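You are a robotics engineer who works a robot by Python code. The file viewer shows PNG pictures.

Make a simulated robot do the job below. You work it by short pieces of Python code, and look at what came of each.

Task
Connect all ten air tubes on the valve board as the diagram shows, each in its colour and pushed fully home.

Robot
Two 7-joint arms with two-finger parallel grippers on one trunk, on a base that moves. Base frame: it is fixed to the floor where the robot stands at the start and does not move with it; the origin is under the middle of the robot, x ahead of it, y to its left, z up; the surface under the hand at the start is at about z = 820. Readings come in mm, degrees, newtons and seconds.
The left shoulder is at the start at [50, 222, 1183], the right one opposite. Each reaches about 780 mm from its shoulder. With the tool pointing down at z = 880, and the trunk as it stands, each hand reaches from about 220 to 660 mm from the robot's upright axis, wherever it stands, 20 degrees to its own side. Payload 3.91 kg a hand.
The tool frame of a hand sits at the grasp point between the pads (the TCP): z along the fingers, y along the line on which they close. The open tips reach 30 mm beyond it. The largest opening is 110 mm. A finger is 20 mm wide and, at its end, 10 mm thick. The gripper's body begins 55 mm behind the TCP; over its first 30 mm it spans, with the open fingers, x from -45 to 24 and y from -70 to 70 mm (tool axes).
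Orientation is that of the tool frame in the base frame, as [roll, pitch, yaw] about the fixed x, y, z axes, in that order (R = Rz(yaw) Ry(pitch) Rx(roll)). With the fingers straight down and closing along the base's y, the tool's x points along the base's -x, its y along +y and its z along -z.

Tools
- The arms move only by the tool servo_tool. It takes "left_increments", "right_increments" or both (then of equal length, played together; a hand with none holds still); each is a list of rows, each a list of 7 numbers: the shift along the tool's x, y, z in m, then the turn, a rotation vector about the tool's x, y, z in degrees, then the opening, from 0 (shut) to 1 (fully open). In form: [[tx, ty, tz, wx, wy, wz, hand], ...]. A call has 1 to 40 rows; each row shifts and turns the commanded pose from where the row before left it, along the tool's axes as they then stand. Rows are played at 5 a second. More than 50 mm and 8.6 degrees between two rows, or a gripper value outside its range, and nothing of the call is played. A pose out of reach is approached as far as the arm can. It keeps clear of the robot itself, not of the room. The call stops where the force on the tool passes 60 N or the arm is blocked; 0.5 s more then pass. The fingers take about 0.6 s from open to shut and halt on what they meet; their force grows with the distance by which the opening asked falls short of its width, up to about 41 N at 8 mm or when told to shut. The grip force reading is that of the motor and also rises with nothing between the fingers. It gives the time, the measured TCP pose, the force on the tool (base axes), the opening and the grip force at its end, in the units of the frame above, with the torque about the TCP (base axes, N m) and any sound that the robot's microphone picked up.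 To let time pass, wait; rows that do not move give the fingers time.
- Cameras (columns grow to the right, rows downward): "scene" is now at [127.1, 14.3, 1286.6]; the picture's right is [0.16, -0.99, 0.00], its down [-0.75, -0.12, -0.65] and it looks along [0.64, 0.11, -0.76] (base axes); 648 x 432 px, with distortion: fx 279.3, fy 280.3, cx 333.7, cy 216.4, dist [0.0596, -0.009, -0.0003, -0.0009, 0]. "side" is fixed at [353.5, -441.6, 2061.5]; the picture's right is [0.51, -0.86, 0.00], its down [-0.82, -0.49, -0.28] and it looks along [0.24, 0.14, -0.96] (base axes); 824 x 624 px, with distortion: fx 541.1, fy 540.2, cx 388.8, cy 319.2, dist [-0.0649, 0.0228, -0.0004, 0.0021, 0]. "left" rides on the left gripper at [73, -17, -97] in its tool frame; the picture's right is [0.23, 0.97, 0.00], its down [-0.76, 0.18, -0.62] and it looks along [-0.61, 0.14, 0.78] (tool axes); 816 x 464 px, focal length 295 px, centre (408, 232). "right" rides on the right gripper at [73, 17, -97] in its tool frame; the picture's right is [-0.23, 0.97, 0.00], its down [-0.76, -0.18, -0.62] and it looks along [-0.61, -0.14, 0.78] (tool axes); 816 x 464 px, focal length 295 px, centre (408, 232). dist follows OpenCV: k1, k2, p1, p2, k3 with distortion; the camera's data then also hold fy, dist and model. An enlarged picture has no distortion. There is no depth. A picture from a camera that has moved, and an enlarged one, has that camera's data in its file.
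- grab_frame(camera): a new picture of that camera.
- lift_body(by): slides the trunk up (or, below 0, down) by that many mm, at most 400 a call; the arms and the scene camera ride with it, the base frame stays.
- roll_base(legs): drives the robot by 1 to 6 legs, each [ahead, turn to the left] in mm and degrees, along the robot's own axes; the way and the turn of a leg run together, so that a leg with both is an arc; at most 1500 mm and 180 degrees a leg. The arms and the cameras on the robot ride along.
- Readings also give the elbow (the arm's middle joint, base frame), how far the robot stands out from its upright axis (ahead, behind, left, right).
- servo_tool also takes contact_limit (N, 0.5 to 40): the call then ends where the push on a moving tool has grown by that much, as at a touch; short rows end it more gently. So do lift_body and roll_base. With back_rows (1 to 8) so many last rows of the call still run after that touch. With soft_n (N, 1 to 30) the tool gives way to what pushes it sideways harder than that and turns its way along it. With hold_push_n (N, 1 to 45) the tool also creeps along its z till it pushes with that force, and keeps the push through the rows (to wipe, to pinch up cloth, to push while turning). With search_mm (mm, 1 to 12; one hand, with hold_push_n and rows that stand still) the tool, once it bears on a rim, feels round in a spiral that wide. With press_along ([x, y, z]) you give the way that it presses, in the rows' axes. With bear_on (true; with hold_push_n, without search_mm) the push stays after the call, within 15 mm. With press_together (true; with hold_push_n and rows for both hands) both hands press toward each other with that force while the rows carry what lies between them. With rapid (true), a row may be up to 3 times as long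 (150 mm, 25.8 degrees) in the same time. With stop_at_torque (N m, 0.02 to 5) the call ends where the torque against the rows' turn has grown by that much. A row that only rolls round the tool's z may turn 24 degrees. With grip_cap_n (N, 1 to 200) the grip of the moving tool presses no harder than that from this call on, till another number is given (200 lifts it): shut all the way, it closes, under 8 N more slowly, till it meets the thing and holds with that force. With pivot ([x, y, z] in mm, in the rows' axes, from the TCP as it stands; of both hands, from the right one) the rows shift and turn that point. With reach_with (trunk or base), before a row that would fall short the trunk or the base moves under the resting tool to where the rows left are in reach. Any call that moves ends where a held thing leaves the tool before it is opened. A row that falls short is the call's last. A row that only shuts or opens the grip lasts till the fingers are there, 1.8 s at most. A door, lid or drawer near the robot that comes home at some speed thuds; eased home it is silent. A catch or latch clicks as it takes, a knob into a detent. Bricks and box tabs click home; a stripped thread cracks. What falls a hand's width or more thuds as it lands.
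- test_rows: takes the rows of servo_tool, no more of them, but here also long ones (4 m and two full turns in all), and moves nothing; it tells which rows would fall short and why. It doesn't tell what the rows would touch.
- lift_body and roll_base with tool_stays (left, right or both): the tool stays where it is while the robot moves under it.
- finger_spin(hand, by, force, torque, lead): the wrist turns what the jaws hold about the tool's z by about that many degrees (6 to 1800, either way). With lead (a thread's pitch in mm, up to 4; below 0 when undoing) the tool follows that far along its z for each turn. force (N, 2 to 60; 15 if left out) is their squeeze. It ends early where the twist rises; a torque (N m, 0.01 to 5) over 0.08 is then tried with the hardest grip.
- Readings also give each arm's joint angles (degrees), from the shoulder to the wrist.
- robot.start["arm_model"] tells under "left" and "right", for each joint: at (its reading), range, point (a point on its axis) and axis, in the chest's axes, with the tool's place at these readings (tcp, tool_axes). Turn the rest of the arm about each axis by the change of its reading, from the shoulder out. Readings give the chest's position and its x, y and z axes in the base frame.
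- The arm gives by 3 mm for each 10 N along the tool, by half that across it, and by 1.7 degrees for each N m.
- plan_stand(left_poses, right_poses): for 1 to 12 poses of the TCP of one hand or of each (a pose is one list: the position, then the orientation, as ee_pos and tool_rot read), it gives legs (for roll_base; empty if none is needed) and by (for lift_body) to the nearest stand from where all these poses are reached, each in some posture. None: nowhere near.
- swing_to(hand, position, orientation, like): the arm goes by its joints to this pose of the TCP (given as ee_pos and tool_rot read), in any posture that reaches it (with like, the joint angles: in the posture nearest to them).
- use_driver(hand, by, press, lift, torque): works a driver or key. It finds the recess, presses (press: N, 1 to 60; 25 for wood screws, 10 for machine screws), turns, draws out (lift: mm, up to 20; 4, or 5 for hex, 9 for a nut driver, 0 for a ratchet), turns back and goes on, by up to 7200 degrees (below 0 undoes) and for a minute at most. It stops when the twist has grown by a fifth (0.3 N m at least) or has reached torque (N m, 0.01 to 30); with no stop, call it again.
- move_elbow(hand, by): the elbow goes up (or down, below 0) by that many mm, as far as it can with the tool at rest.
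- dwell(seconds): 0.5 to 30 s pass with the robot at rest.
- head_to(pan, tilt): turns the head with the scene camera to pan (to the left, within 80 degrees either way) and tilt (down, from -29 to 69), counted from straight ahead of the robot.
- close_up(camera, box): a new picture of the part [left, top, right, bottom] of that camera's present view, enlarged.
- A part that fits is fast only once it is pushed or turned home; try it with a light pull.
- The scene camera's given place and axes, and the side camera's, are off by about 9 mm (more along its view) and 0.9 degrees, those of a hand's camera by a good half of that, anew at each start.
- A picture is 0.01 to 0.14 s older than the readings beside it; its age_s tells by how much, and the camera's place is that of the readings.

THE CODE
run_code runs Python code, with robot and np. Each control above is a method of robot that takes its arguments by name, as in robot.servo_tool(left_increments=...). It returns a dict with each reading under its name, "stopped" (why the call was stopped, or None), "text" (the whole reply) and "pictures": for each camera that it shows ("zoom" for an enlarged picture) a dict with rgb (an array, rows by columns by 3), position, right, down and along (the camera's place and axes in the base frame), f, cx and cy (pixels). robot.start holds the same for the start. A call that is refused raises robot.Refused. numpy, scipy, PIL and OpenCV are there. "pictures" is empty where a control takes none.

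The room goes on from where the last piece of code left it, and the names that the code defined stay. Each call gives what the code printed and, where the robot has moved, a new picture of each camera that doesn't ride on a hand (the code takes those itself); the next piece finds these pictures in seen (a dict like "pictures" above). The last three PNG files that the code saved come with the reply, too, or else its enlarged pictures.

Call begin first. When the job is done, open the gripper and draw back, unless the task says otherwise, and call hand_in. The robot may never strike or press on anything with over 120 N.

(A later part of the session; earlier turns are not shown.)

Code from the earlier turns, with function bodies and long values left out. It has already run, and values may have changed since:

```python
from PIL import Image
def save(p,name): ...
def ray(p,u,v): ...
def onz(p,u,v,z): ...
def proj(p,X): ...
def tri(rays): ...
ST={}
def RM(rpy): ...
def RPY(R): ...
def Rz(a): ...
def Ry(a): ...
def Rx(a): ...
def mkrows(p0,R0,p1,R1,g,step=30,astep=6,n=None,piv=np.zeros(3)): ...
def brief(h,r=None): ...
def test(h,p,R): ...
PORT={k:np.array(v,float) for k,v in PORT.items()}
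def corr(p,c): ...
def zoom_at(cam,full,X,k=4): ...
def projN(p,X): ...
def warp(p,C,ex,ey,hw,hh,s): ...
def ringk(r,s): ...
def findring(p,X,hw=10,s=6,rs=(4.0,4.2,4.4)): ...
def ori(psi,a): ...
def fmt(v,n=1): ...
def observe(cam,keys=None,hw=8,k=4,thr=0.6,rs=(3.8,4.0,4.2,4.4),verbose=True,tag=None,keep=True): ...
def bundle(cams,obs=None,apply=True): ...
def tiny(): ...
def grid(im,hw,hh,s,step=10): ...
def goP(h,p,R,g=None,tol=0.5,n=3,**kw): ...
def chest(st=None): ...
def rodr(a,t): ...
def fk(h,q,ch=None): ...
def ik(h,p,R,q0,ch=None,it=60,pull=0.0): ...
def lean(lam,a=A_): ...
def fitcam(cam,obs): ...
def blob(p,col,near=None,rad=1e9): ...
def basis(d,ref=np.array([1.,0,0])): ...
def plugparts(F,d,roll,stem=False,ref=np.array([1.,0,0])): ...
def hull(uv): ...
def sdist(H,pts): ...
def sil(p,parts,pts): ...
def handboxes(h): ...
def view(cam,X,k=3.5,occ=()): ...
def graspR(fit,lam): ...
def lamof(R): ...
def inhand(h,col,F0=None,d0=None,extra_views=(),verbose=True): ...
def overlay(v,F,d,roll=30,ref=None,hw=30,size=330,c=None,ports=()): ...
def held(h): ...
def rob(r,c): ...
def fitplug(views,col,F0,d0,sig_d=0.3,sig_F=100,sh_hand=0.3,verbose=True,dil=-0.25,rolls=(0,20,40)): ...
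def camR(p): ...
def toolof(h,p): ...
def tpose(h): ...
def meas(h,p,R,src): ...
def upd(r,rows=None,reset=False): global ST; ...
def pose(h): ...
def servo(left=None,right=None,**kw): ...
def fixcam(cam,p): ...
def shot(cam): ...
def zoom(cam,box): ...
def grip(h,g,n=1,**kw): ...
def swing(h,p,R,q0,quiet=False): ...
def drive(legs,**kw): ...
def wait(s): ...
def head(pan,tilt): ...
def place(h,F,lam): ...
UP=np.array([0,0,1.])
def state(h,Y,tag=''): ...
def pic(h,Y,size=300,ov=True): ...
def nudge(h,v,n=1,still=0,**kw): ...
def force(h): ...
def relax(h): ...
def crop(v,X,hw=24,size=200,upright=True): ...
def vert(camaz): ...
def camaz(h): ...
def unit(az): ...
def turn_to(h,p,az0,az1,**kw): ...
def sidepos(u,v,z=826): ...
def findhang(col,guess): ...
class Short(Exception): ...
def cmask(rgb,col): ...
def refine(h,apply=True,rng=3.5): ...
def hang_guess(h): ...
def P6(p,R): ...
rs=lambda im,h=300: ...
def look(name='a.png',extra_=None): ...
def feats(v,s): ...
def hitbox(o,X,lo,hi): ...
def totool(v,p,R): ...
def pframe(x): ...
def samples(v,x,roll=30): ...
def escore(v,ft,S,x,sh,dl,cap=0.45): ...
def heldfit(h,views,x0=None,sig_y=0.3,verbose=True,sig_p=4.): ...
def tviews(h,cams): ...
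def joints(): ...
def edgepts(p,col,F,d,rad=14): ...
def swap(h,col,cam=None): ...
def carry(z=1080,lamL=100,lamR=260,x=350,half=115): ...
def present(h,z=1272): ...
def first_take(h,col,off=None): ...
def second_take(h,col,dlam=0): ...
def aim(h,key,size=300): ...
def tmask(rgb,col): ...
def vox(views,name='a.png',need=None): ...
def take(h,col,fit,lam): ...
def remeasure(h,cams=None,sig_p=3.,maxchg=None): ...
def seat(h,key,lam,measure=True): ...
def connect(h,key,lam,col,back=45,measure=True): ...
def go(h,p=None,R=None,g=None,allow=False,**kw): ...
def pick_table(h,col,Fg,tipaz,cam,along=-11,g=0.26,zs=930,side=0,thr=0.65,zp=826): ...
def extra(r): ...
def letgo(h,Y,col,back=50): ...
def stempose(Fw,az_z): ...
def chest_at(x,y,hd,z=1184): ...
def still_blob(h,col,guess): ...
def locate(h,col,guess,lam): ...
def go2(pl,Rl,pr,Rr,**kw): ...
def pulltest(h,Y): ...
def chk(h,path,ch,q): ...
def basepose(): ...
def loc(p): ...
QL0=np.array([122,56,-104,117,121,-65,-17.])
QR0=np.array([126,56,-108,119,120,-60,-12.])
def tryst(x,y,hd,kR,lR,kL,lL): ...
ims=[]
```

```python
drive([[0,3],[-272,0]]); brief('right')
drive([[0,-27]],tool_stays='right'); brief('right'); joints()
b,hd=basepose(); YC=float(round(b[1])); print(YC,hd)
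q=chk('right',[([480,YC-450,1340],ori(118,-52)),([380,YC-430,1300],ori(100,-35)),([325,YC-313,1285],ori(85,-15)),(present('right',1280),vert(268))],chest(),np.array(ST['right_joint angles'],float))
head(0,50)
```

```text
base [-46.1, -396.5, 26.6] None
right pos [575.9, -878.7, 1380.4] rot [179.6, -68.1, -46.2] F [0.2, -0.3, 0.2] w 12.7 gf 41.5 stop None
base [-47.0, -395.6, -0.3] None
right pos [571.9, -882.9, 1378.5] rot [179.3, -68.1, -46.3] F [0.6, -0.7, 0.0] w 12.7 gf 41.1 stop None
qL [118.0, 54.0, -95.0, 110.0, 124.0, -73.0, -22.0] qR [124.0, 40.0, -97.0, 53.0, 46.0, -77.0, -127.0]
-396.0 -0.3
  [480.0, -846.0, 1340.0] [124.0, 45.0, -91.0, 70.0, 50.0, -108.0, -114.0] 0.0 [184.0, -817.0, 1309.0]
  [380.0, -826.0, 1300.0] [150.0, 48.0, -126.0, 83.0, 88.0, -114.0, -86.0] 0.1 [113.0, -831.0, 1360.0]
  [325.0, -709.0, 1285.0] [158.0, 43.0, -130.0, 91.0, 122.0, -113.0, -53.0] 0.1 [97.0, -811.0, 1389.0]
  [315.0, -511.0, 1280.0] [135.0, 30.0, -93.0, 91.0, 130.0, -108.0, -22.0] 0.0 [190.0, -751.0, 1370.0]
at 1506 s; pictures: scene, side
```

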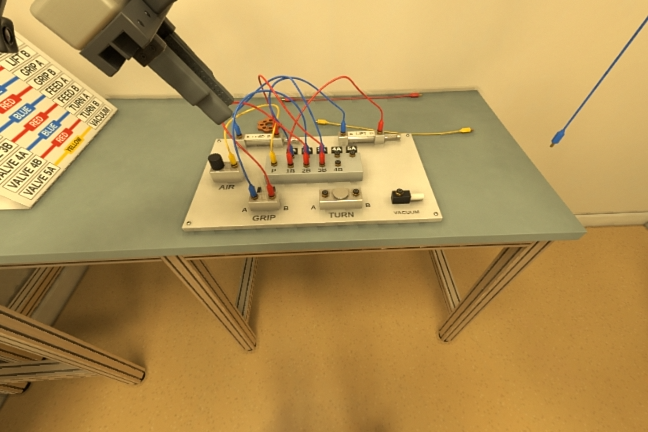

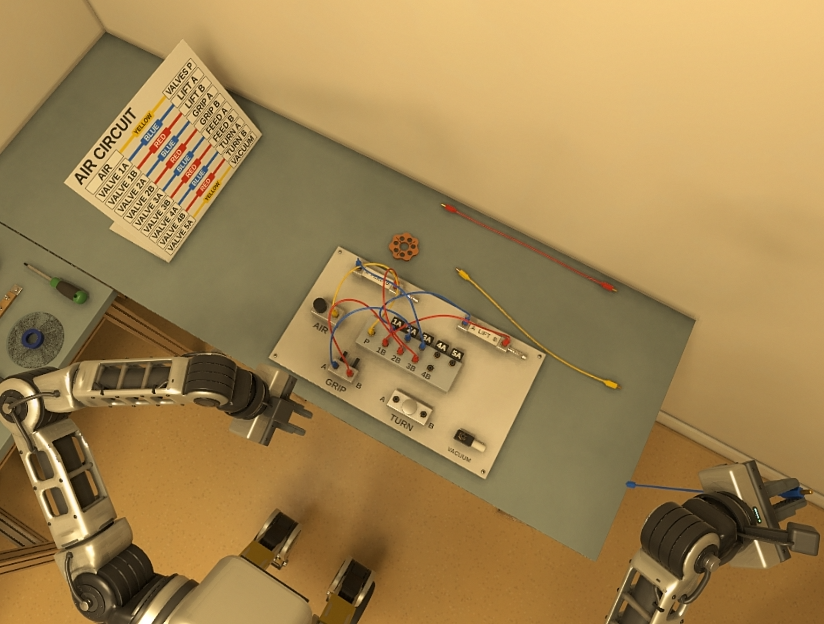

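```python
go('left',[365,YC+157,1000],lean(100),step=15,astep=4)
def bring_right():
    for p,R in [([480,YC-450,1340],ori(118,-52)),([385,YC-420,1300],ori(100,-35)),([330,YC-305,1280],ori(88,-15)),(present('right',1280),vert(268))]:
        go('right',p,R,step=12,astep=3)
bring_right()
wait(3); joints(); brief('right')
save(view('scene',np.array([315,YC-50,860.]),2.5),'a.png')
```

```text
qL [98.0, 61.0, -105.0, 116.0, 106.0, -55.0, -31.0] qR [148.0, 27.0, -112.0, 92.0, 139.0, -98.0, -31.0]
right pos [316.0, -510.9, 1278.6] rot [-180.0, -0.4, -92.0] F [-0.4, 0.2, -0.4] w 12.7 gf 40.7 stop None
at 1524 s; pictures: scene, side, a.png
```

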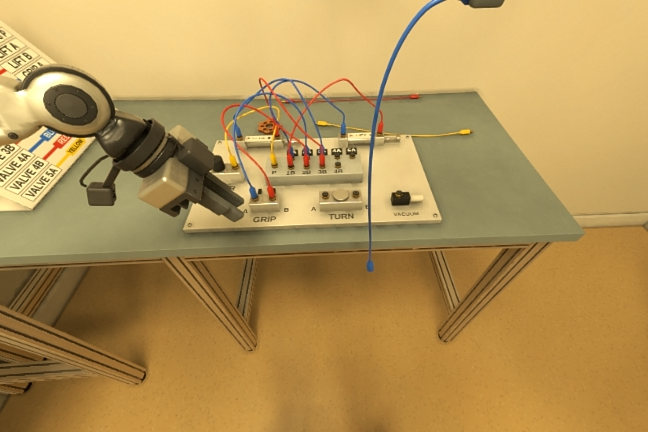

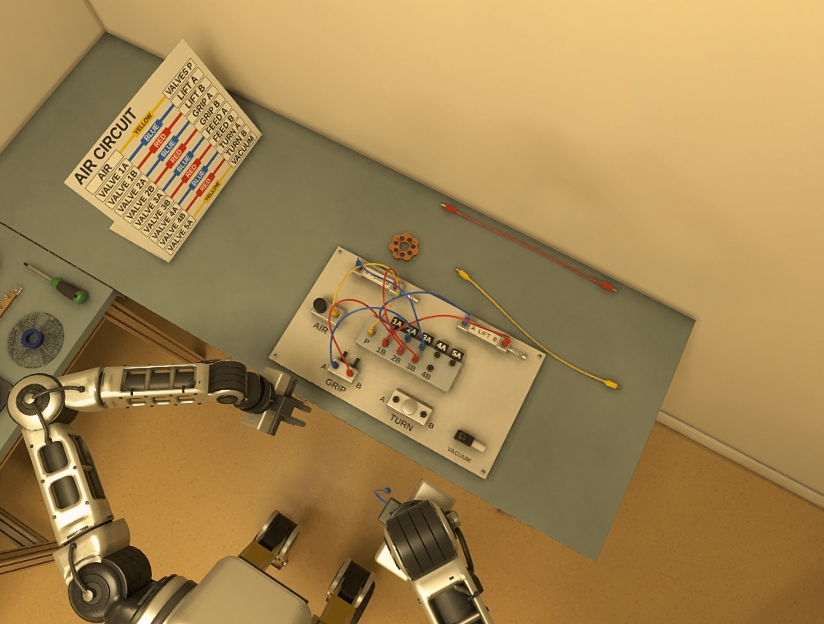

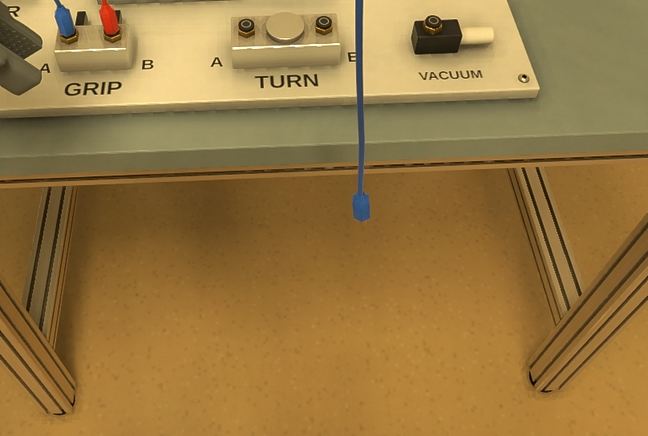

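```python
X=sidepos(387,491,870); print(fmt(X), fmt(onz(seen['scene'],370,266,870)))
p,R=pose('right'); off=np.r_[(X-p)[:2],0]; print(off)
im=first_take('right','blue',off=off); Image.fromarray(im).save('a.png')
```

```text
[324.2, -469.9, 870.0] [322.6, -461.2, 870.0]
[ 8.4 40.8  0. ]
guess [324.2, -469.9, 858.7]
blob [320.3, -443.1, 861.8] [0.5, 0.5] depth by size [197.0, 239.0] 215
fit F [321.3, -445.2, 848.4] d [0.007, -0.064, -0.998] roll 3 [(193, 1.0, [0.1, -0.3, -0.2]), (207, 1.0, [-0.1, 0.3, -0.2])]
grasp a 30.0
pre [9.3, 0.2, 34.1] [0.5, 0.008, 0.866] [(163, 0.94, [-0.0, 0.0, -0.3])] moved [0.5, -0.4, -0.2]
lam 117 width 10.8 gf 41.1
held left [9.3, 0.1, 33.7] a 31.5 change [-0.1, 0.1, -0.3] 1.5 [0.37]
qL [77.0, 26.0, -106.0, 115.0, 49.0, -48.0, 41.0] qR [148.0, 27.0, -112.0, 91.0, 140.0, -99.0, -31.0]
at 1541 s; pictures: scene, side, a.png
```

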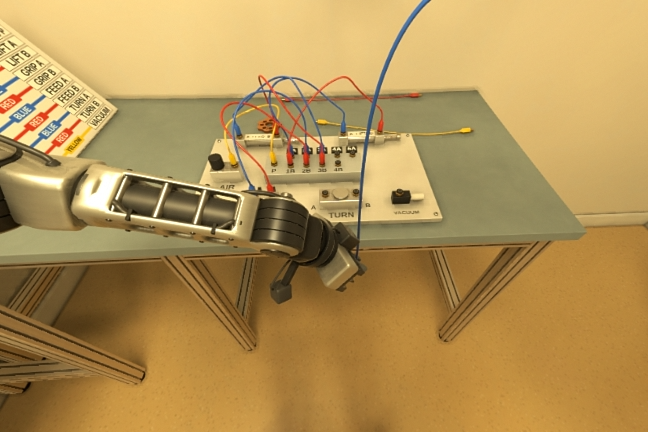

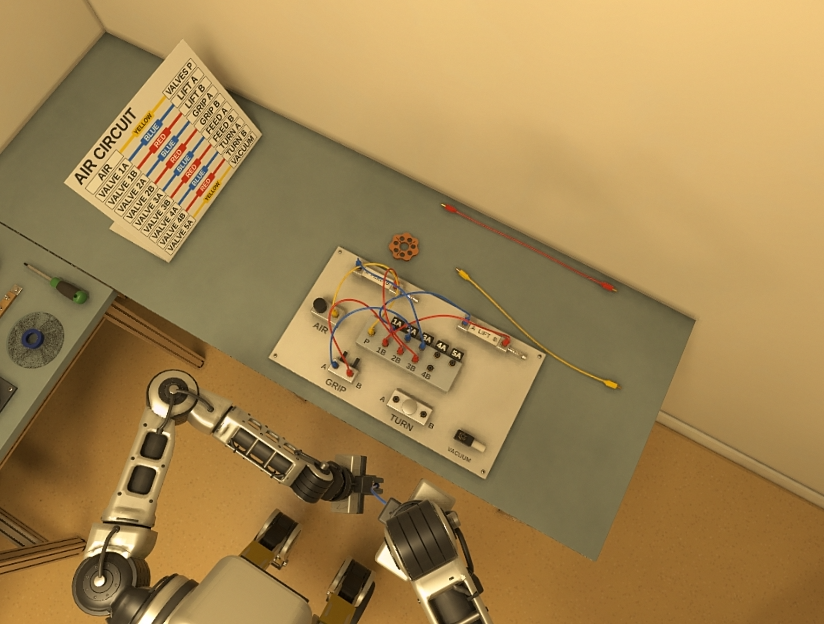

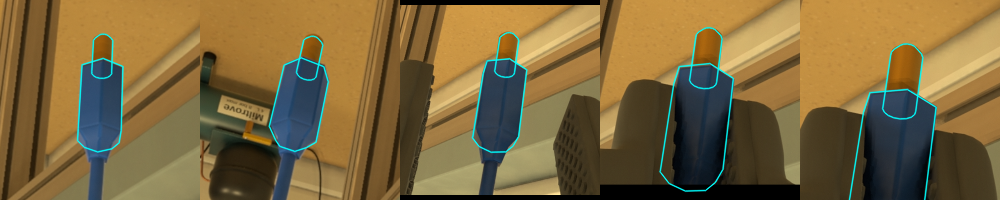

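```python
swap('right','blue'); wait(2)
```

```text
qL [129.0, 35.0, -91.0, 100.0, 126.0, -104.0, -19.0] qR [130.0, 44.0, -124.0, 108.0, 115.0, -78.0, -37.0]
at 1552 s; pictures: scene, side
```

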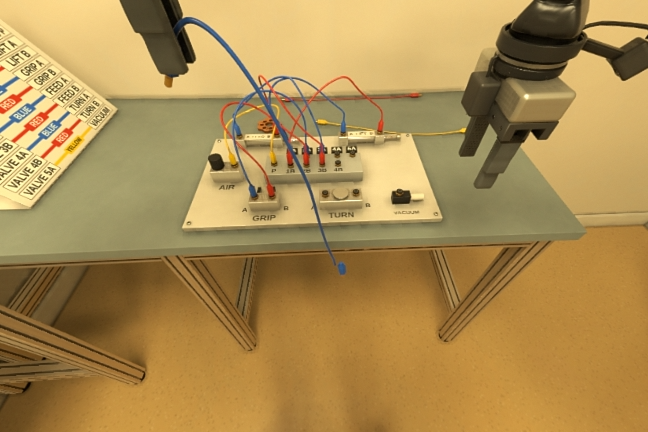

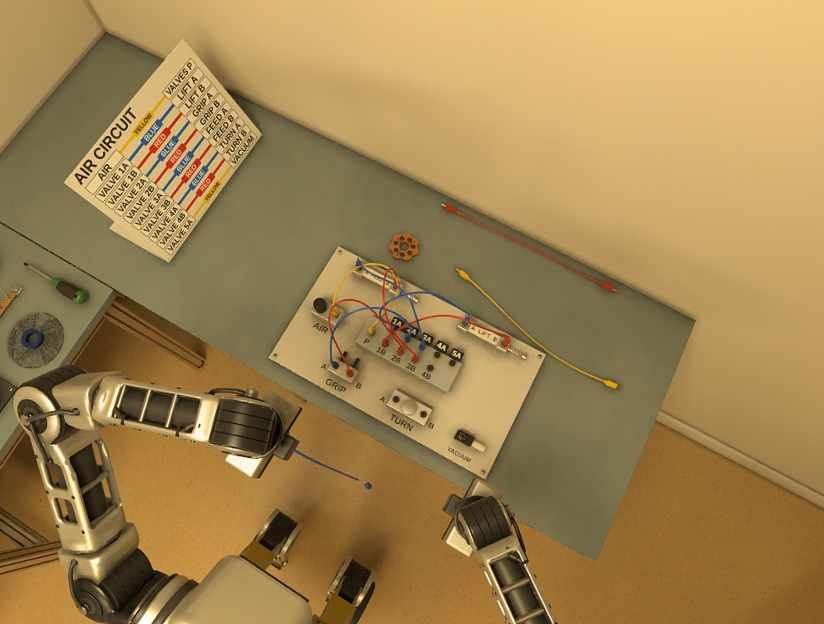

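```python
wait(6)
im=second_take('right','blue',dlam=-25); Image.fromarray(im).save('a.png')
```

```text
guess [314.7, -351.3, 856.9]
blob [311.9, -327.1, 853.3] [0.3, 0.3] depth by size [239.0, 250.0] 253
fit F [311.1, -330.3, 843.1] d [-0.037, 0.12, -0.992] roll 32 [(152, 1.0, [0.0, 0.0, -0.2]), (215, 1.0, [-0.0, -0.0, -0.2])]
grasp a 30.0
pre [6.8, -0.4, 35.0] [0.515, 0.001, 0.857] [(179, 0.98, [-0.0, -0.0, -0.2])] moved [1.1, 2.1, 0.5]
pre [8.2, -0.3, 33.7] [0.511, 0.001, 0.86] [(181, 0.98, [-0.0, -0.0, -0.2])] moved [1.1, 2.4, 0.5]
lam 268 width 10.9 gf 41.1
held right [8.4, -0.2, 34.3] a 31.5 change [0.2, -0.2, 0.6] 0.7 [0.33]
qL [129.0, 34.0, -92.0, 100.0, 126.0, -104.0, -20.0] qR [93.0, 18.0, -124.0, 106.0, 88.0, -21.0, -3.0]
at 1577 s; pictures: scene, side, a.png
```

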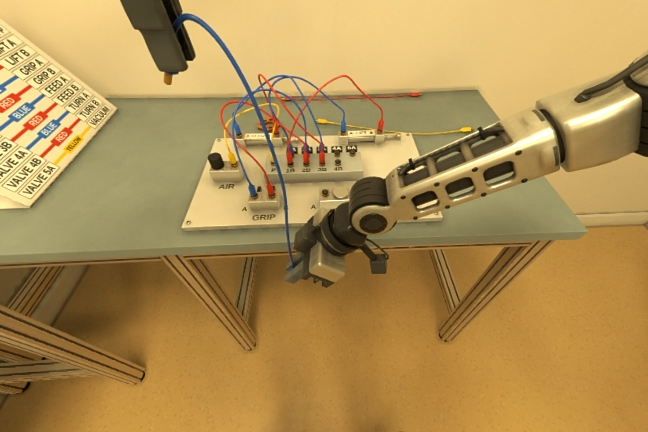

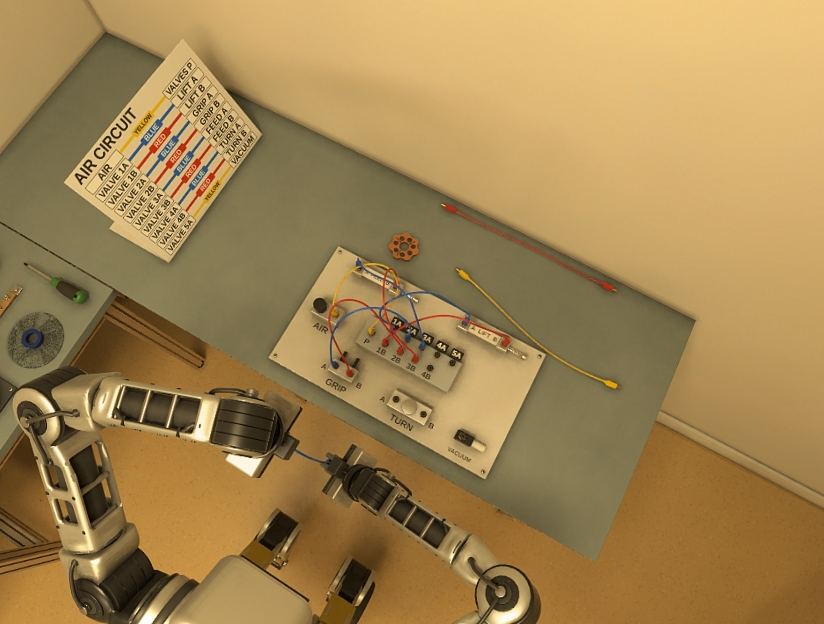

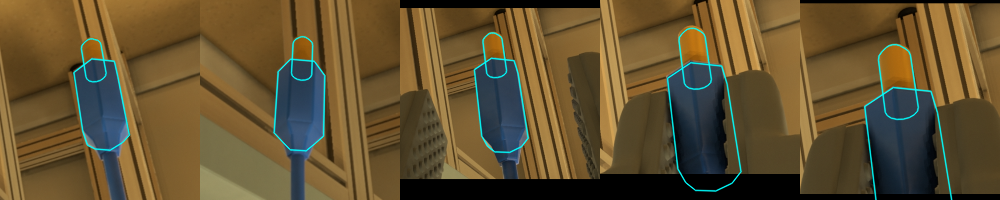

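```python
carry(1110,110,255)
drive([[127,0]])
a=remeasure('left',['left','right']); b=remeasure('right',['right','left'])
head(0,55); joints()
look(extra_=np.hstack([a,b]))
```

```text
base [77.4, -398.4, -0.5] None
held left [9.1, 0.1, 34.0] a 31.5 change [-0.1, 0.0, 0.3] 0.0 [0.35, 0.29]
held right [8.6, -0.1, 33.7] a 30.8 change [0.2, 0.1, -0.6] -0.6 [0.34, 0.33]
qL [114.0, 58.0, -93.0, 119.0, 114.0, -67.0, -8.0] qR [126.0, 54.0, -108.0, 116.0, 124.0, -62.0, -19.0]
at 1585 s; pictures: scene, side, a.png
```

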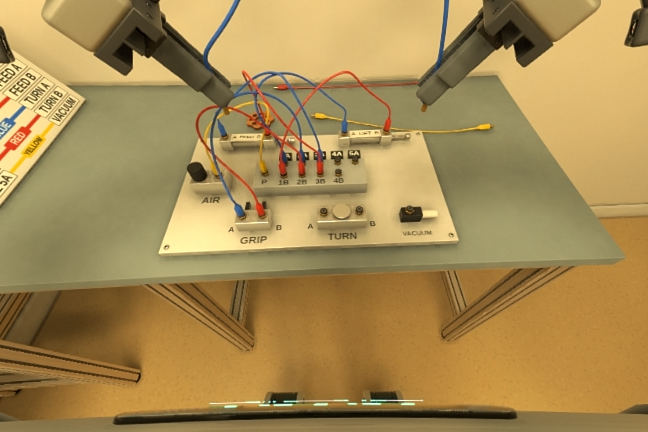

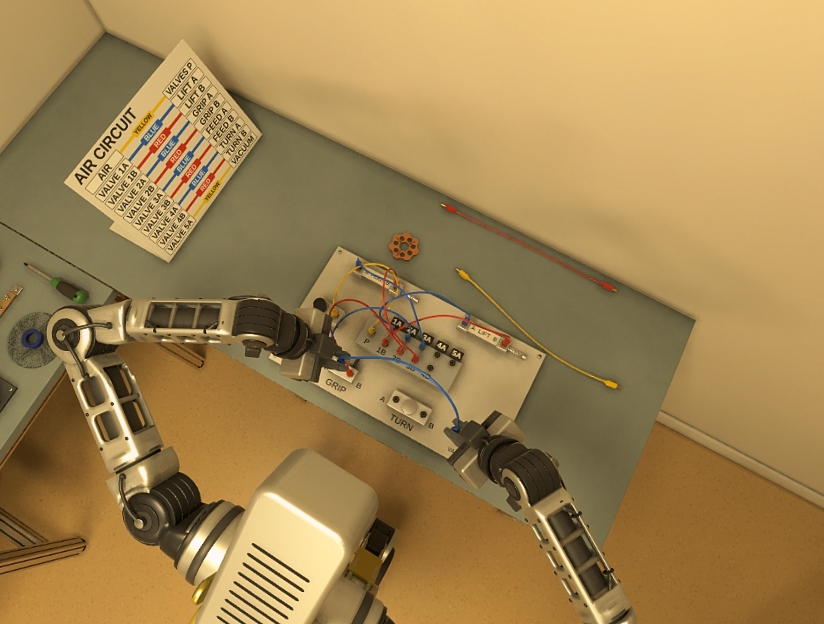

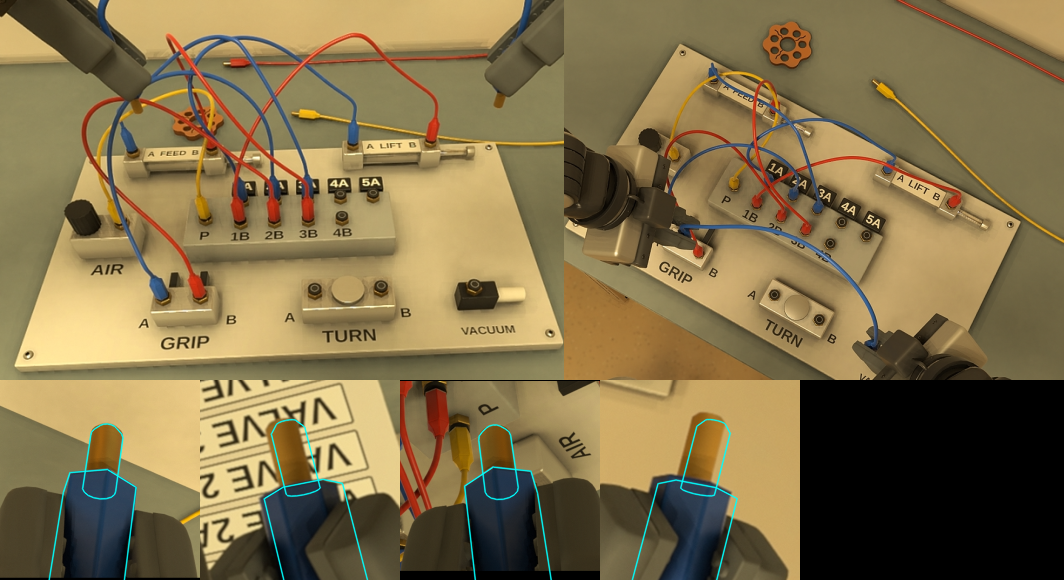

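```python
go2(*place('left',[465,-340,1070],145),*place('right',[560,-500,1010],245),step=12,astep=3)
go2(*place('left',[460,-365,1030],170),*place('right',[610,-455,930],240),step=10,astep=3)
go('right',*place('right',PORT['4A']+UP*36,240),step=6,contact_limit=5)
brief('right'); joints()
v=view('right',PORT['4A']+UP*10,2.5); w=view('left',PORT['4A']+UP*60,2.5)
look(extra_=np.hstack([rs(v['rgb'],300),rs(w['rgb'],300)]))
```

```text
right pos [629.2, -426.5, 947.6] rot [179.8, 31.0, -120.2] F [-0.1, 0.0, 0.1] w 10.9 gf 41.1 stop None
qL [118.0, 25.0, -105.0, 130.0, 76.0, -75.0, 99.0] qR [99.0, 22.0, -118.0, 81.0, 108.0, -37.0, -9.0]
at 1592 s; pictures: scene, side, a.png
```

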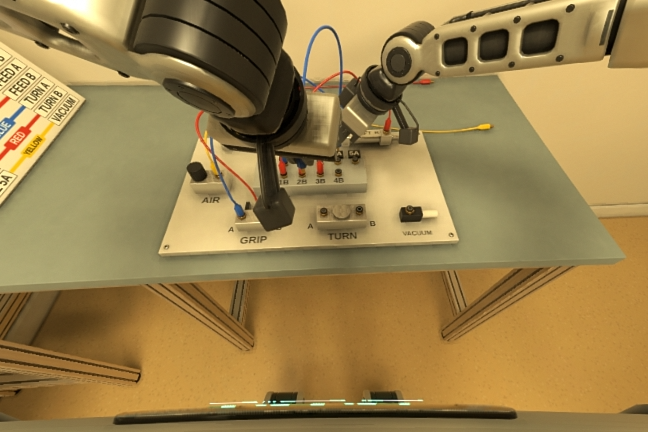

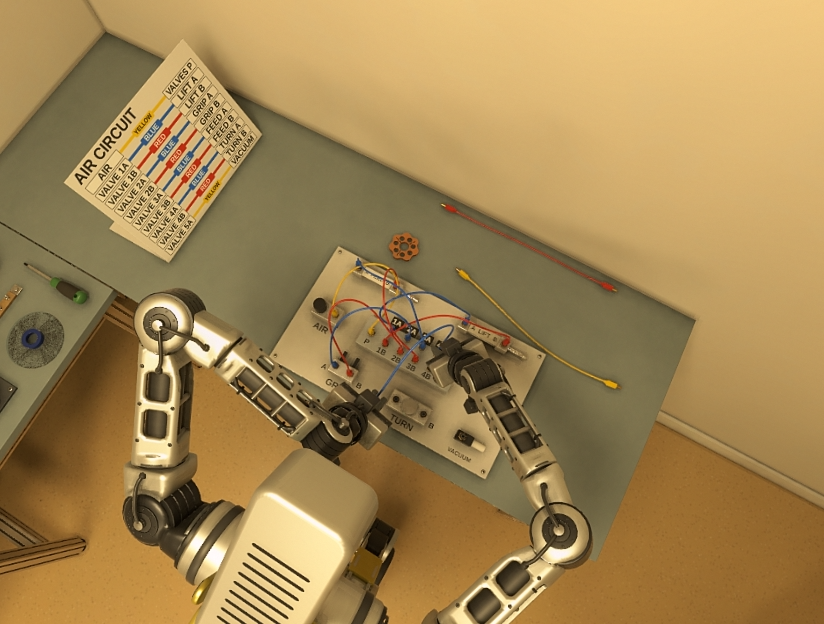

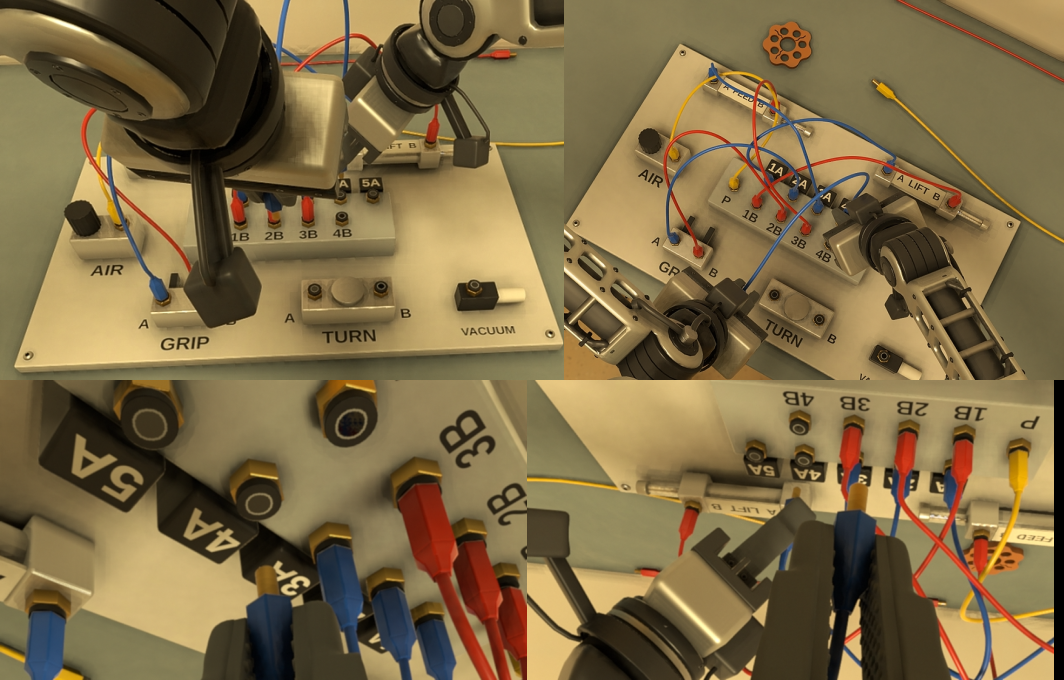

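```python
im=connect('right','4A',240,'blue',back=60)
joints(); look(extra_=im)
```

```text
held right [8.6, -0.1, 33.8] a 32.0 change [-0.0, -0.0, 0.1] 1.2 [0.32]
4A ring 0.84 off [0.4, -0.5, -0.2] tip-ring [-0.7, 0.8, 9.2]
4A ring 0.62 off [0.6, -0.4, 0.1] tip-ring [-0.4, -0.1, 4.5]
  ['the right tool went since the first touch: [-0.2, -0.6, -6.6]', 'heard: snap']
in face-port [-0.1, 1.0, 0.4] F [-3.1, -0.3, 3.6] M [-0.09, 0.12, 0.01] w 10.9 | stopped in row 3 (right hand): it sank and bears again, or is held fro
pull [-2.6, 1.6, -8.5] 4.5 push [-4.0, -0.9, 4.2]
relaxed face-port [0.4, -0.8, 0.4] F [2.8, -0.1, 1.6] M [-0.06, -0.1, -0.02] w 10.9 | 
qL [118.0, 25.0, -105.0, 130.0, 75.0, -75.0, 99.0] qR [96.0, 34.0, -119.0, 92.0, 101.0, -31.0, -9.0]
at 1613 s; pictures: scene, side, a.png
```

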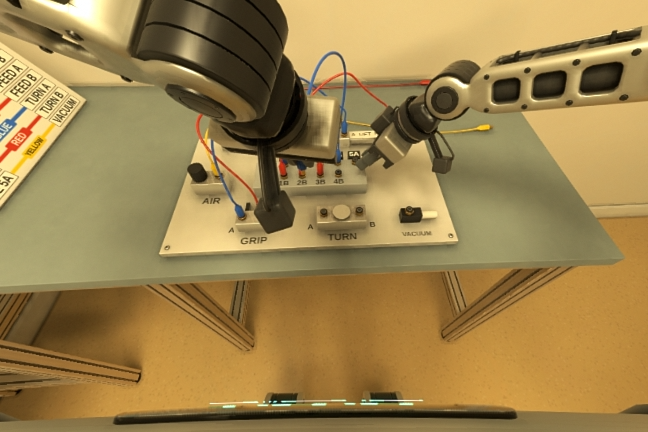

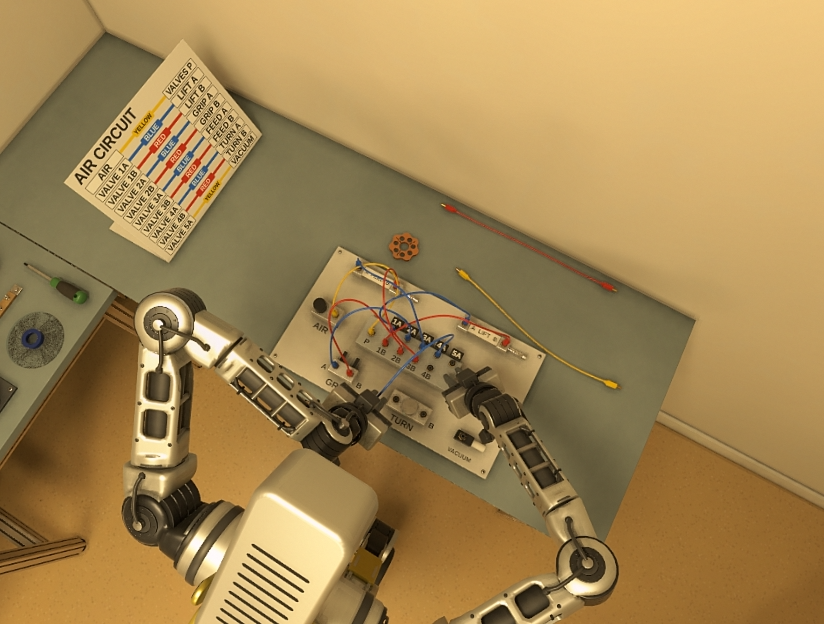

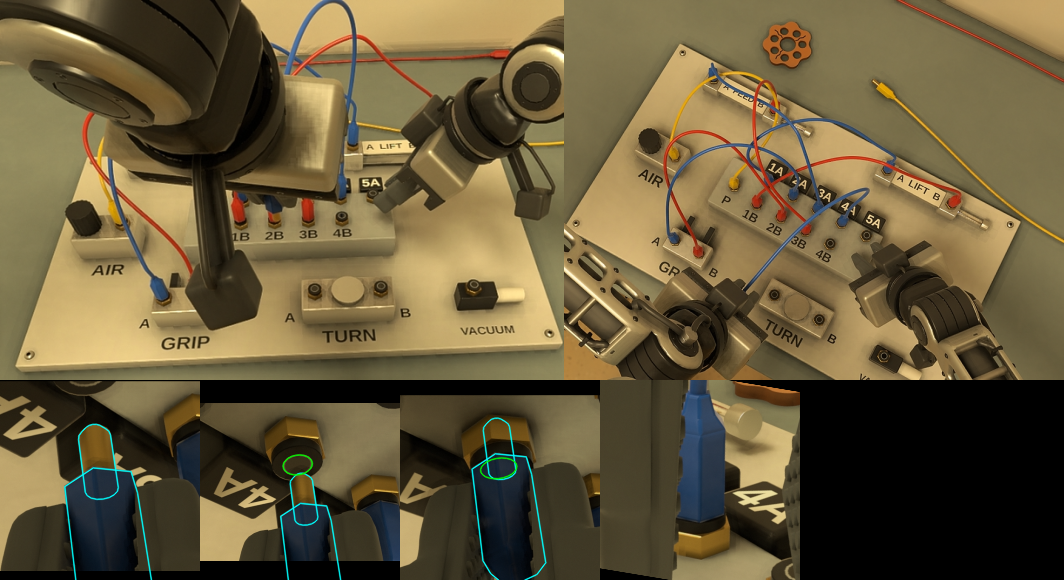

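```python
p,R=pose('right')
go('right',p+unit(245)*50+UP*25,R,step=10,contact_limit=5)
go('right',[530,-620,1040],lean(255),step=15,contact_limit=6)
go('left',*place('left',[480,-350,980],195),step=10,astep=3)
go('left',*place('left',[495,-372,930],205),step=8,astep=3,contact_limit=5)
go('left',*place('left',PORT['TA']+UP*36,205),step=6,contact_limit=5)
brief('left'); joints()
v=view('left',PORT['TA']+UP*10,2.5); w=view('right',PORT['TA']+UP*60,2.0)
look(extra_=np.hstack([rs(v['rgb'],300),rs(w['rgb'],300)]))
```

```text
left pos [491.5, -391.4, 940.3] rot [179.8, 31.6, -155.2] F [-0.6, -0.1, -0.4] w 10.8 gf 40.1 stop None
qL [102.0, 4.0, -115.0, 107.0, 69.0, -84.0, 132.0] qR [111.0, 62.0, -112.0, 104.0, 118.0, -61.0, -42.0]
at 1629 s; pictures: scene, side, a.png
```

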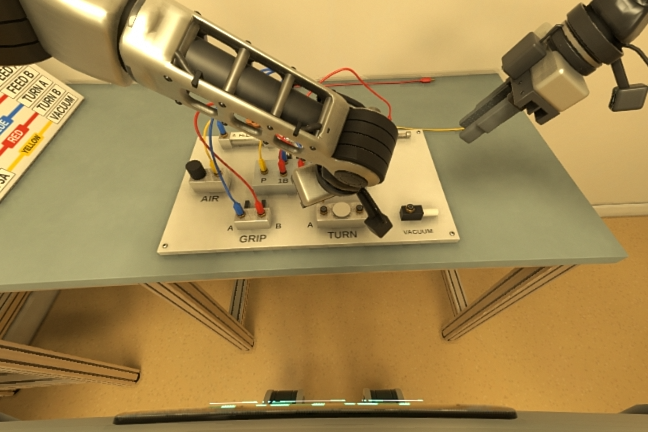

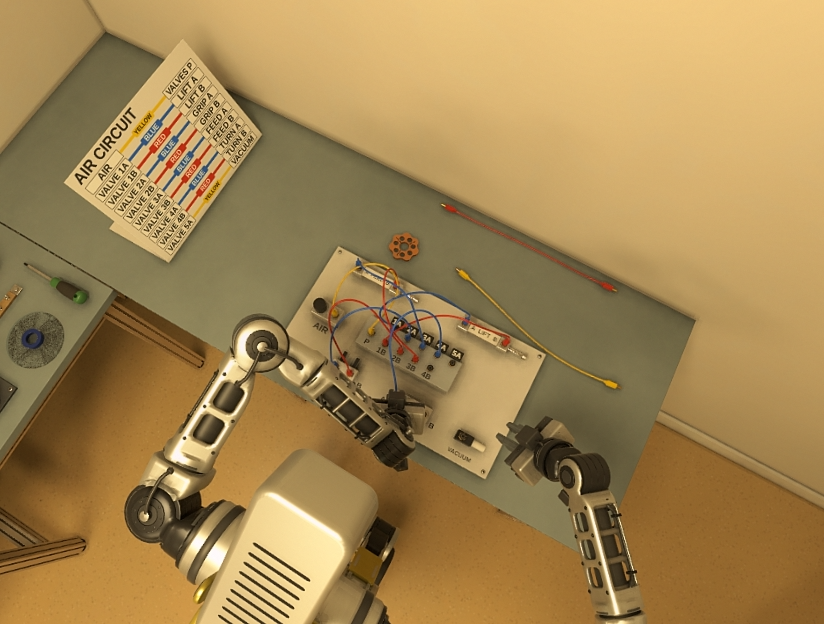

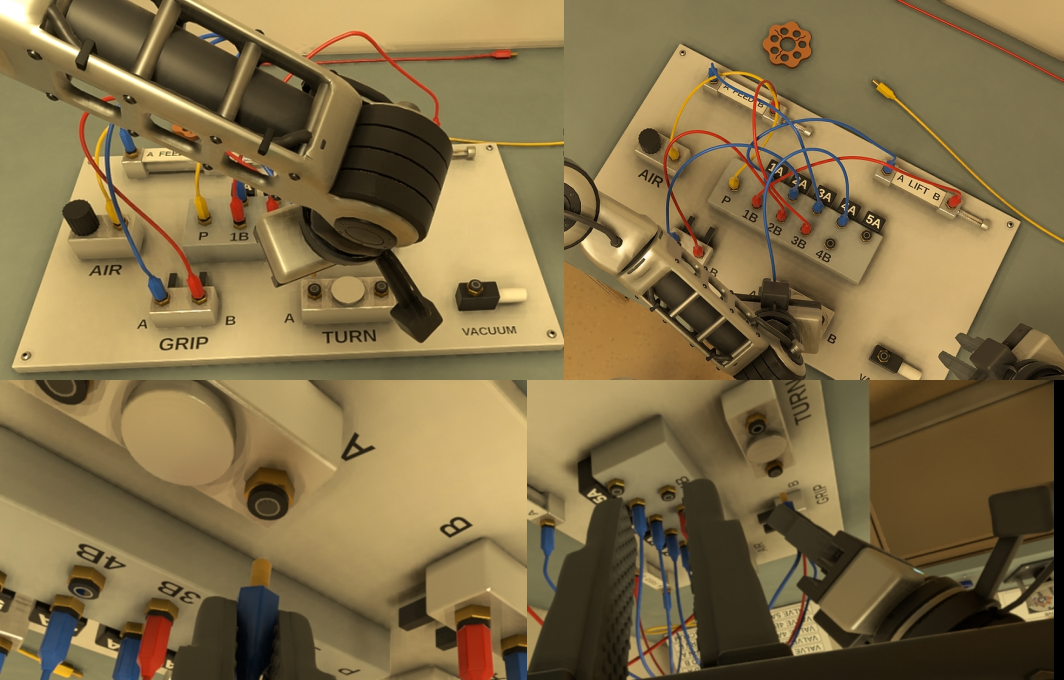

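```python
im=connect('left','TA',205,'blue',back=55)
joints(); look(extra_=im)
```

```text
held left [9.3, 0.1, 33.8] a 31.9 change [0.2, -0.0, -0.2] 0.4 [0.31]
TA ring 0.84 off [-0.5, 0.6, -0.1] tip-ring [0.6, -0.8, 9.4]
TA ring 0.79 off [-0.5, 0.8, 0.0] tip-ring [0.2, -0.3, 5.1]
  ['the left tool went since the first touch: [-0.6, -0.7, -6.3]', 'heard: snap']
in face-port [-0.5, -0.3, 0.7] F [-2.3, 1.0, 3.5] M [0.01, 0.11, 0.01] w 10.8 | stopped in row 3 (left hand): it sank and bears again, or is held from
pull [-1.9, -1.4, -9.5] 3.0 push [-6.1, 1.8, 7.8]
relaxed face-port [-0.2, 0.1, 0.8] F [2.0, 0.3, 0.7] M [-0.01, -0.1, 0.04] w 10.8 | 
qL [98.0, -4.0, -116.0, 110.0, 67.0, -89.0, 143.0] qR [112.0, 62.0, -112.0, 104.0, 118.0, -61.0, -42.0]
at 1648 s; pictures: scene, side, a.png
```

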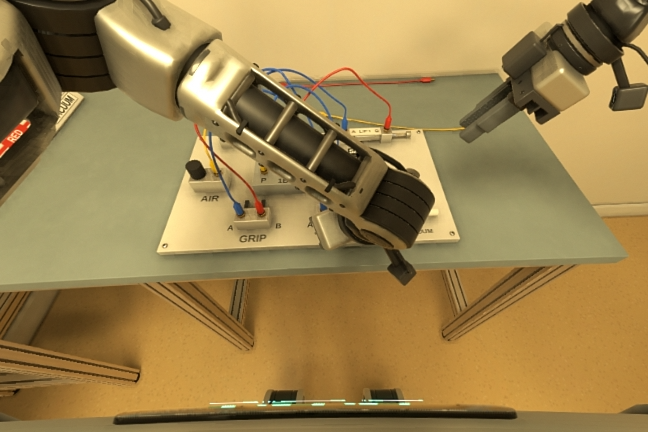

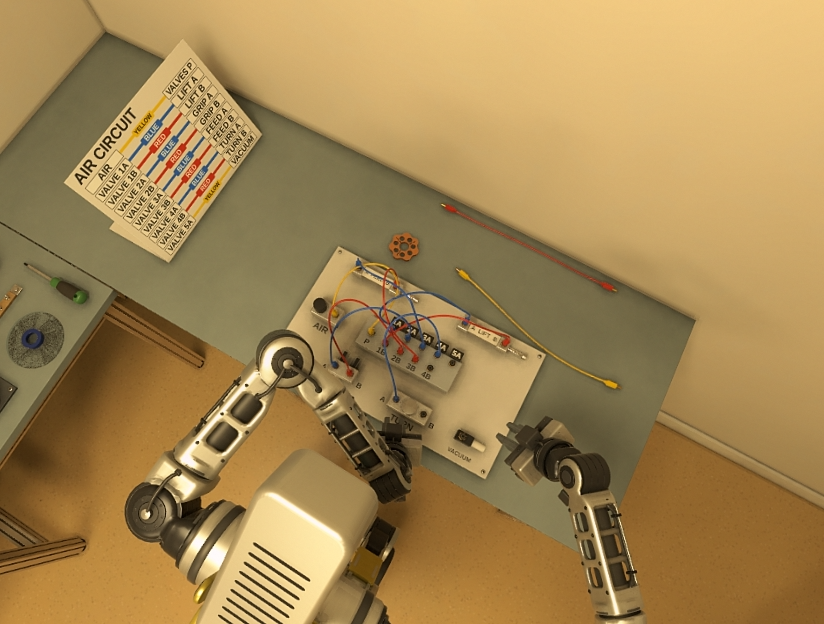

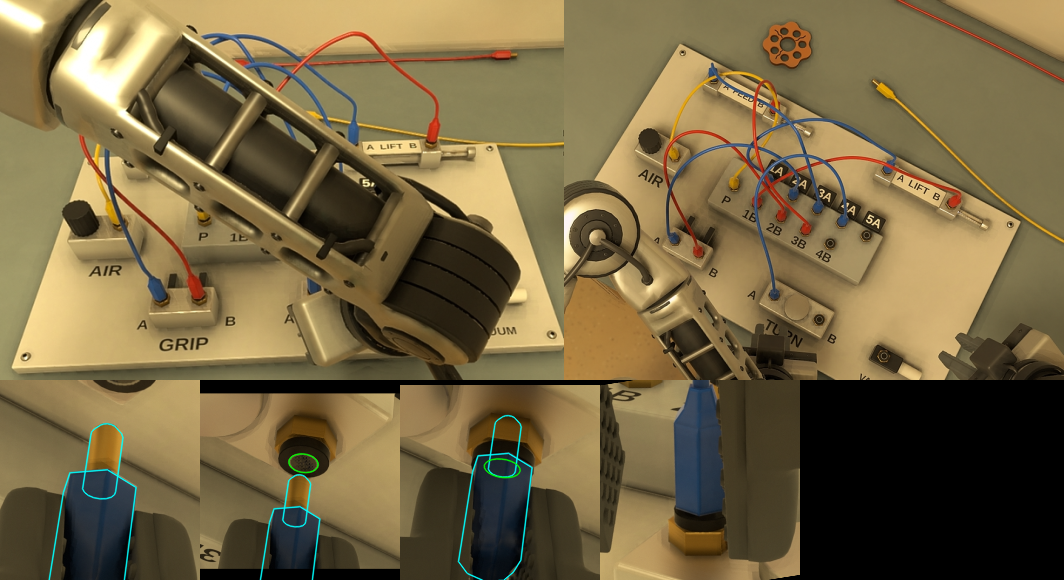

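```python
p,R=pose('left')
go('left',p+[-5,0,70],lean(195),step=10,astep=3,contact_limit=5)
go('left',[435,-340,1090],lean(160),step=15,astep=4)
hd=basepose()[1]
go2(loc([400,130,1170]),lean(100+hd),loc([450,-200,1170]),lean(255+hd,15),step=20,astep=4)
joints(); look()
qR=np.array(ST['right_joint angles'],float)
for st in[(195,-520,40),(195,-480,30)]:
    print(st); ch=chest_at(*st)
    chk('right',[([750,-620,1150],lean(240,15)),([900,-680,1020],lean(200,20)),([1015,-690,900],lean(182,20)),([1015,-690,853],lean(182,20)),([935,-690,853],lean(182,20)),([930,-690,930],lean(225,10)),([930,-690,930],vert(262)),([930,-690,852],vert(262))],ch,qR)
```

```text
qL [110.0, 54.0, -83.0, 110.0, 120.0, -79.0, -19.0] qR [127.0, 49.0, -106.0, 95.0, 122.0, -87.0, -30.0]
(195, -520, 40)
  [750.0, -620.0, 1150.0] [143.0, 89.0, -114.0, 107.0, 100.0, -103.0, 0.0] 0.1 [583.0, -873.0, 1197.0]
  [900.0, -680.0, 1020.0] [129.0, 85.0, -130.0, 83.0, 87.0, -70.0, 18.0] 0.0 [596.0, -859.0, 1200.0]
  [1015.0, -690.0, 900.0] [84.0, 49.0, -134.0, 19.0, 135.0, -53.0, 2.0] 0.1 [670.0, -694.0, 1151.0]
  [1015.0, -690.0, 853.0] [73.0, 45.0, -130.0, 8.0, 142.0, -50.0, -3.0] 5.4 [664.0, -675.0, 1106.0]
  [935.0, -690.0, 853.0] [102.0, 66.0, -146.0, 64.0, 105.0, -36.0, 33.0] 0.1 [649.0, -779.0, 1195.0]
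  [930.0, -690.0, 930.0] [112.0, 67.0, -146.0, 55.0, 124.0, -59.0, -29.0] 0.1 [645.0, -783.0, 1218.0]
  [930.0, -690.0, 930.0] [105.0, 58.0, -145.0, 44.0, 128.0, -69.0, -68.0] 0.0 [661.0, -741.0, 1212.0]
  [930.0, -690.0, 852.0] [89.0, 53.0, -145.0, 33.0, 141.0, -62.0, -74.0] 0.1 [669.0, -712.0, 1163.0]
(195, -480, 30)
  [750.0, -620.0, 1150.0] [137.0, 78.0, -116.0, 101.0, 105.0, -94.0, -7.0] 0.0 [545.0, -866.0, 1237.0]
  [900.0, -680.0, 1020.0] [118.0, 70.0, -126.0, 74.0, 98.0, -64.0, 11.0] 0.0 [582.0, -829.0, 1229.0]
  [1015.0, -690.0, 900.0] [79.0, 36.0, -119.0, 7.0, 126.0, -53.0, -4.0] 16.7 [642.0, -667.0, 1127.0]
  [1015.0, -690.0, 853.0] [73.0, 36.0, -118.0, 6.0, 128.0, -46.0, -4.0] 24.5 [636.0, -665.0, 1102.0]
  [935.0, -690.0, 853.0] [72.0, 34.0, -116.0, 3.0, 130.0, -63.0, -8.0] 35.8 [634.0, -656.0, 1096.0]
  [930.0, -690.0, 930.0] [82.0, 37.0, -116.0, 3.0, 129.0, -81.0, -52.0] 15.8 [644.0, -669.0, 1142.0]
  [930.0, -690.0, 930.0] [83.0, 35.0, -120.0, 3.0, 124.0, -83.0, -85.0] 0.5 [645.0, -659.0, 1145.0]
  [930.0, -690.0, 852.0] [76.0, 36.0, -119.0, 8.0, 126.0, -71.0, -83.0] 7.8 [638.0, -669.0, 1112.0]
at 1657 s; pictures: scene, side, a.png
```

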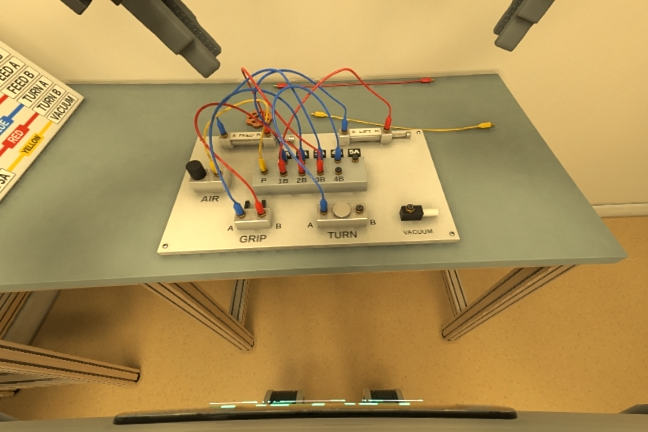

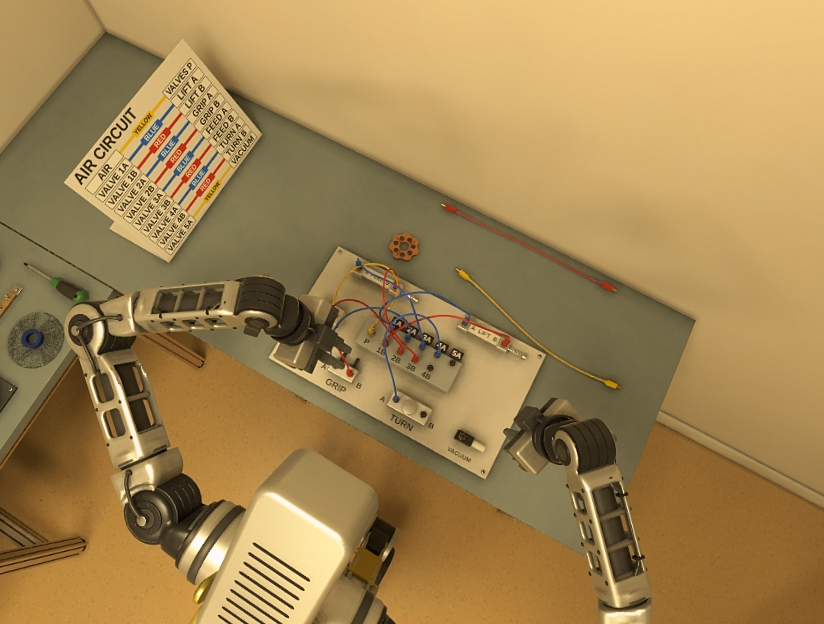

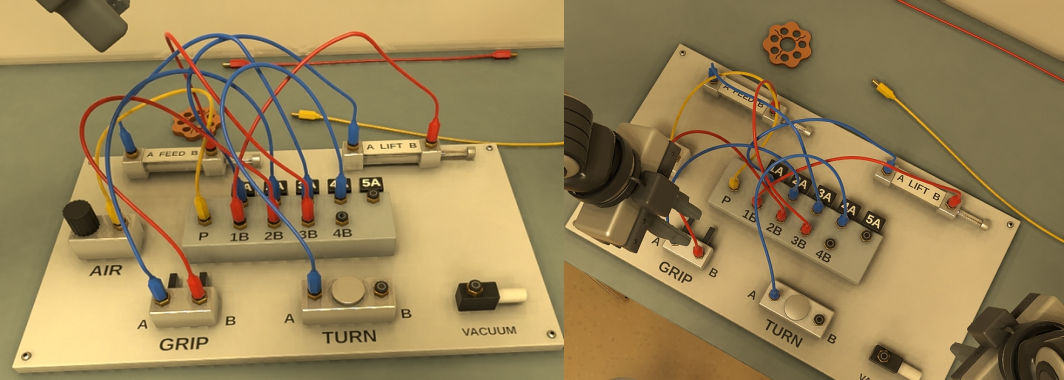

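```python
drive([[-40,0],[0,-65],[160,0],[0,65]])
b,hd=basepose()
drive([[0,-hd],[200-b[0],0],[0,50]])
head(-50,40); brief('right')
qR=np.array(ST['right_joint angles'],float)
q=chk('right',[([750,-620,1150],lean(240,15)),([900,-680,1020],lean(200,25)),([990,-690,930],lean(182,25)),([1013,-690,853],lean(182,25)),([935,-690,853],lean(182,25)),([930,-690,930],lean(225,10)),([930,-690,930],vert(262)),([930,-690,852],vert(262))],chest(),qR)
```

```text
base [105.6, -539.7, -1.2] None
base [201.2, -542.2, 49.7] None
right pos [642.2, -331.5, 1169.2] rot [179.9, 15.0, -55.3] F [-0.5, -0.4, -0.1] w 18.8 gf 0.1 stop None
  [750.0, -620.0, 1150.0] [138.0, 101.0, -98.0, 113.0, 97.0, -114.0, 5.0] 0.2 [616.0, -857.0, 1150.0]
  [900.0, -680.0, 1020.0] [165.0, 115.0, -134.0, 95.0, 59.0, -94.0, 13.0] 0.0 [603.0, -840.0, 1063.0]
  [990.0, -690.0, 930.0] [124.0, 84.0, -146.0, 66.0, 89.0, -50.0, 33.0] 0.0 [658.0, -805.0, 1188.0]
  [1013.0, -690.0, 853.0] [95.0, 70.0, -146.0, 48.0, 121.0, -33.0, 19.0] 0.1 [688.0, -738.0, 1172.0]
  [935.0, -690.0, 853.0] [115.0, 90.0, -146.0, 79.0, 75.0, -41.0, 49.0] 0.0 [643.0, -827.0, 1168.0]
  [930.0, -690.0, 930.0] [132.0, 89.0, -146.0, 67.0, 100.0, -68.0, -19.0] 0.0 [646.0, -823.0, 1177.0]
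  [930.0, -690.0, 930.0] [122.0, 79.0, -146.0, 58.0, 109.0, -73.0, -58.0] 0.0 [669.0, -784.0, 1200.0]
  [930.0, -690.0, 852.0] [101.0, 72.0, -146.0, 51.0, 125.0, -59.0, -65.0] 0.0 [684.0, -750.0, 1181.0]
at 1670 s; pictures: scene, side
```

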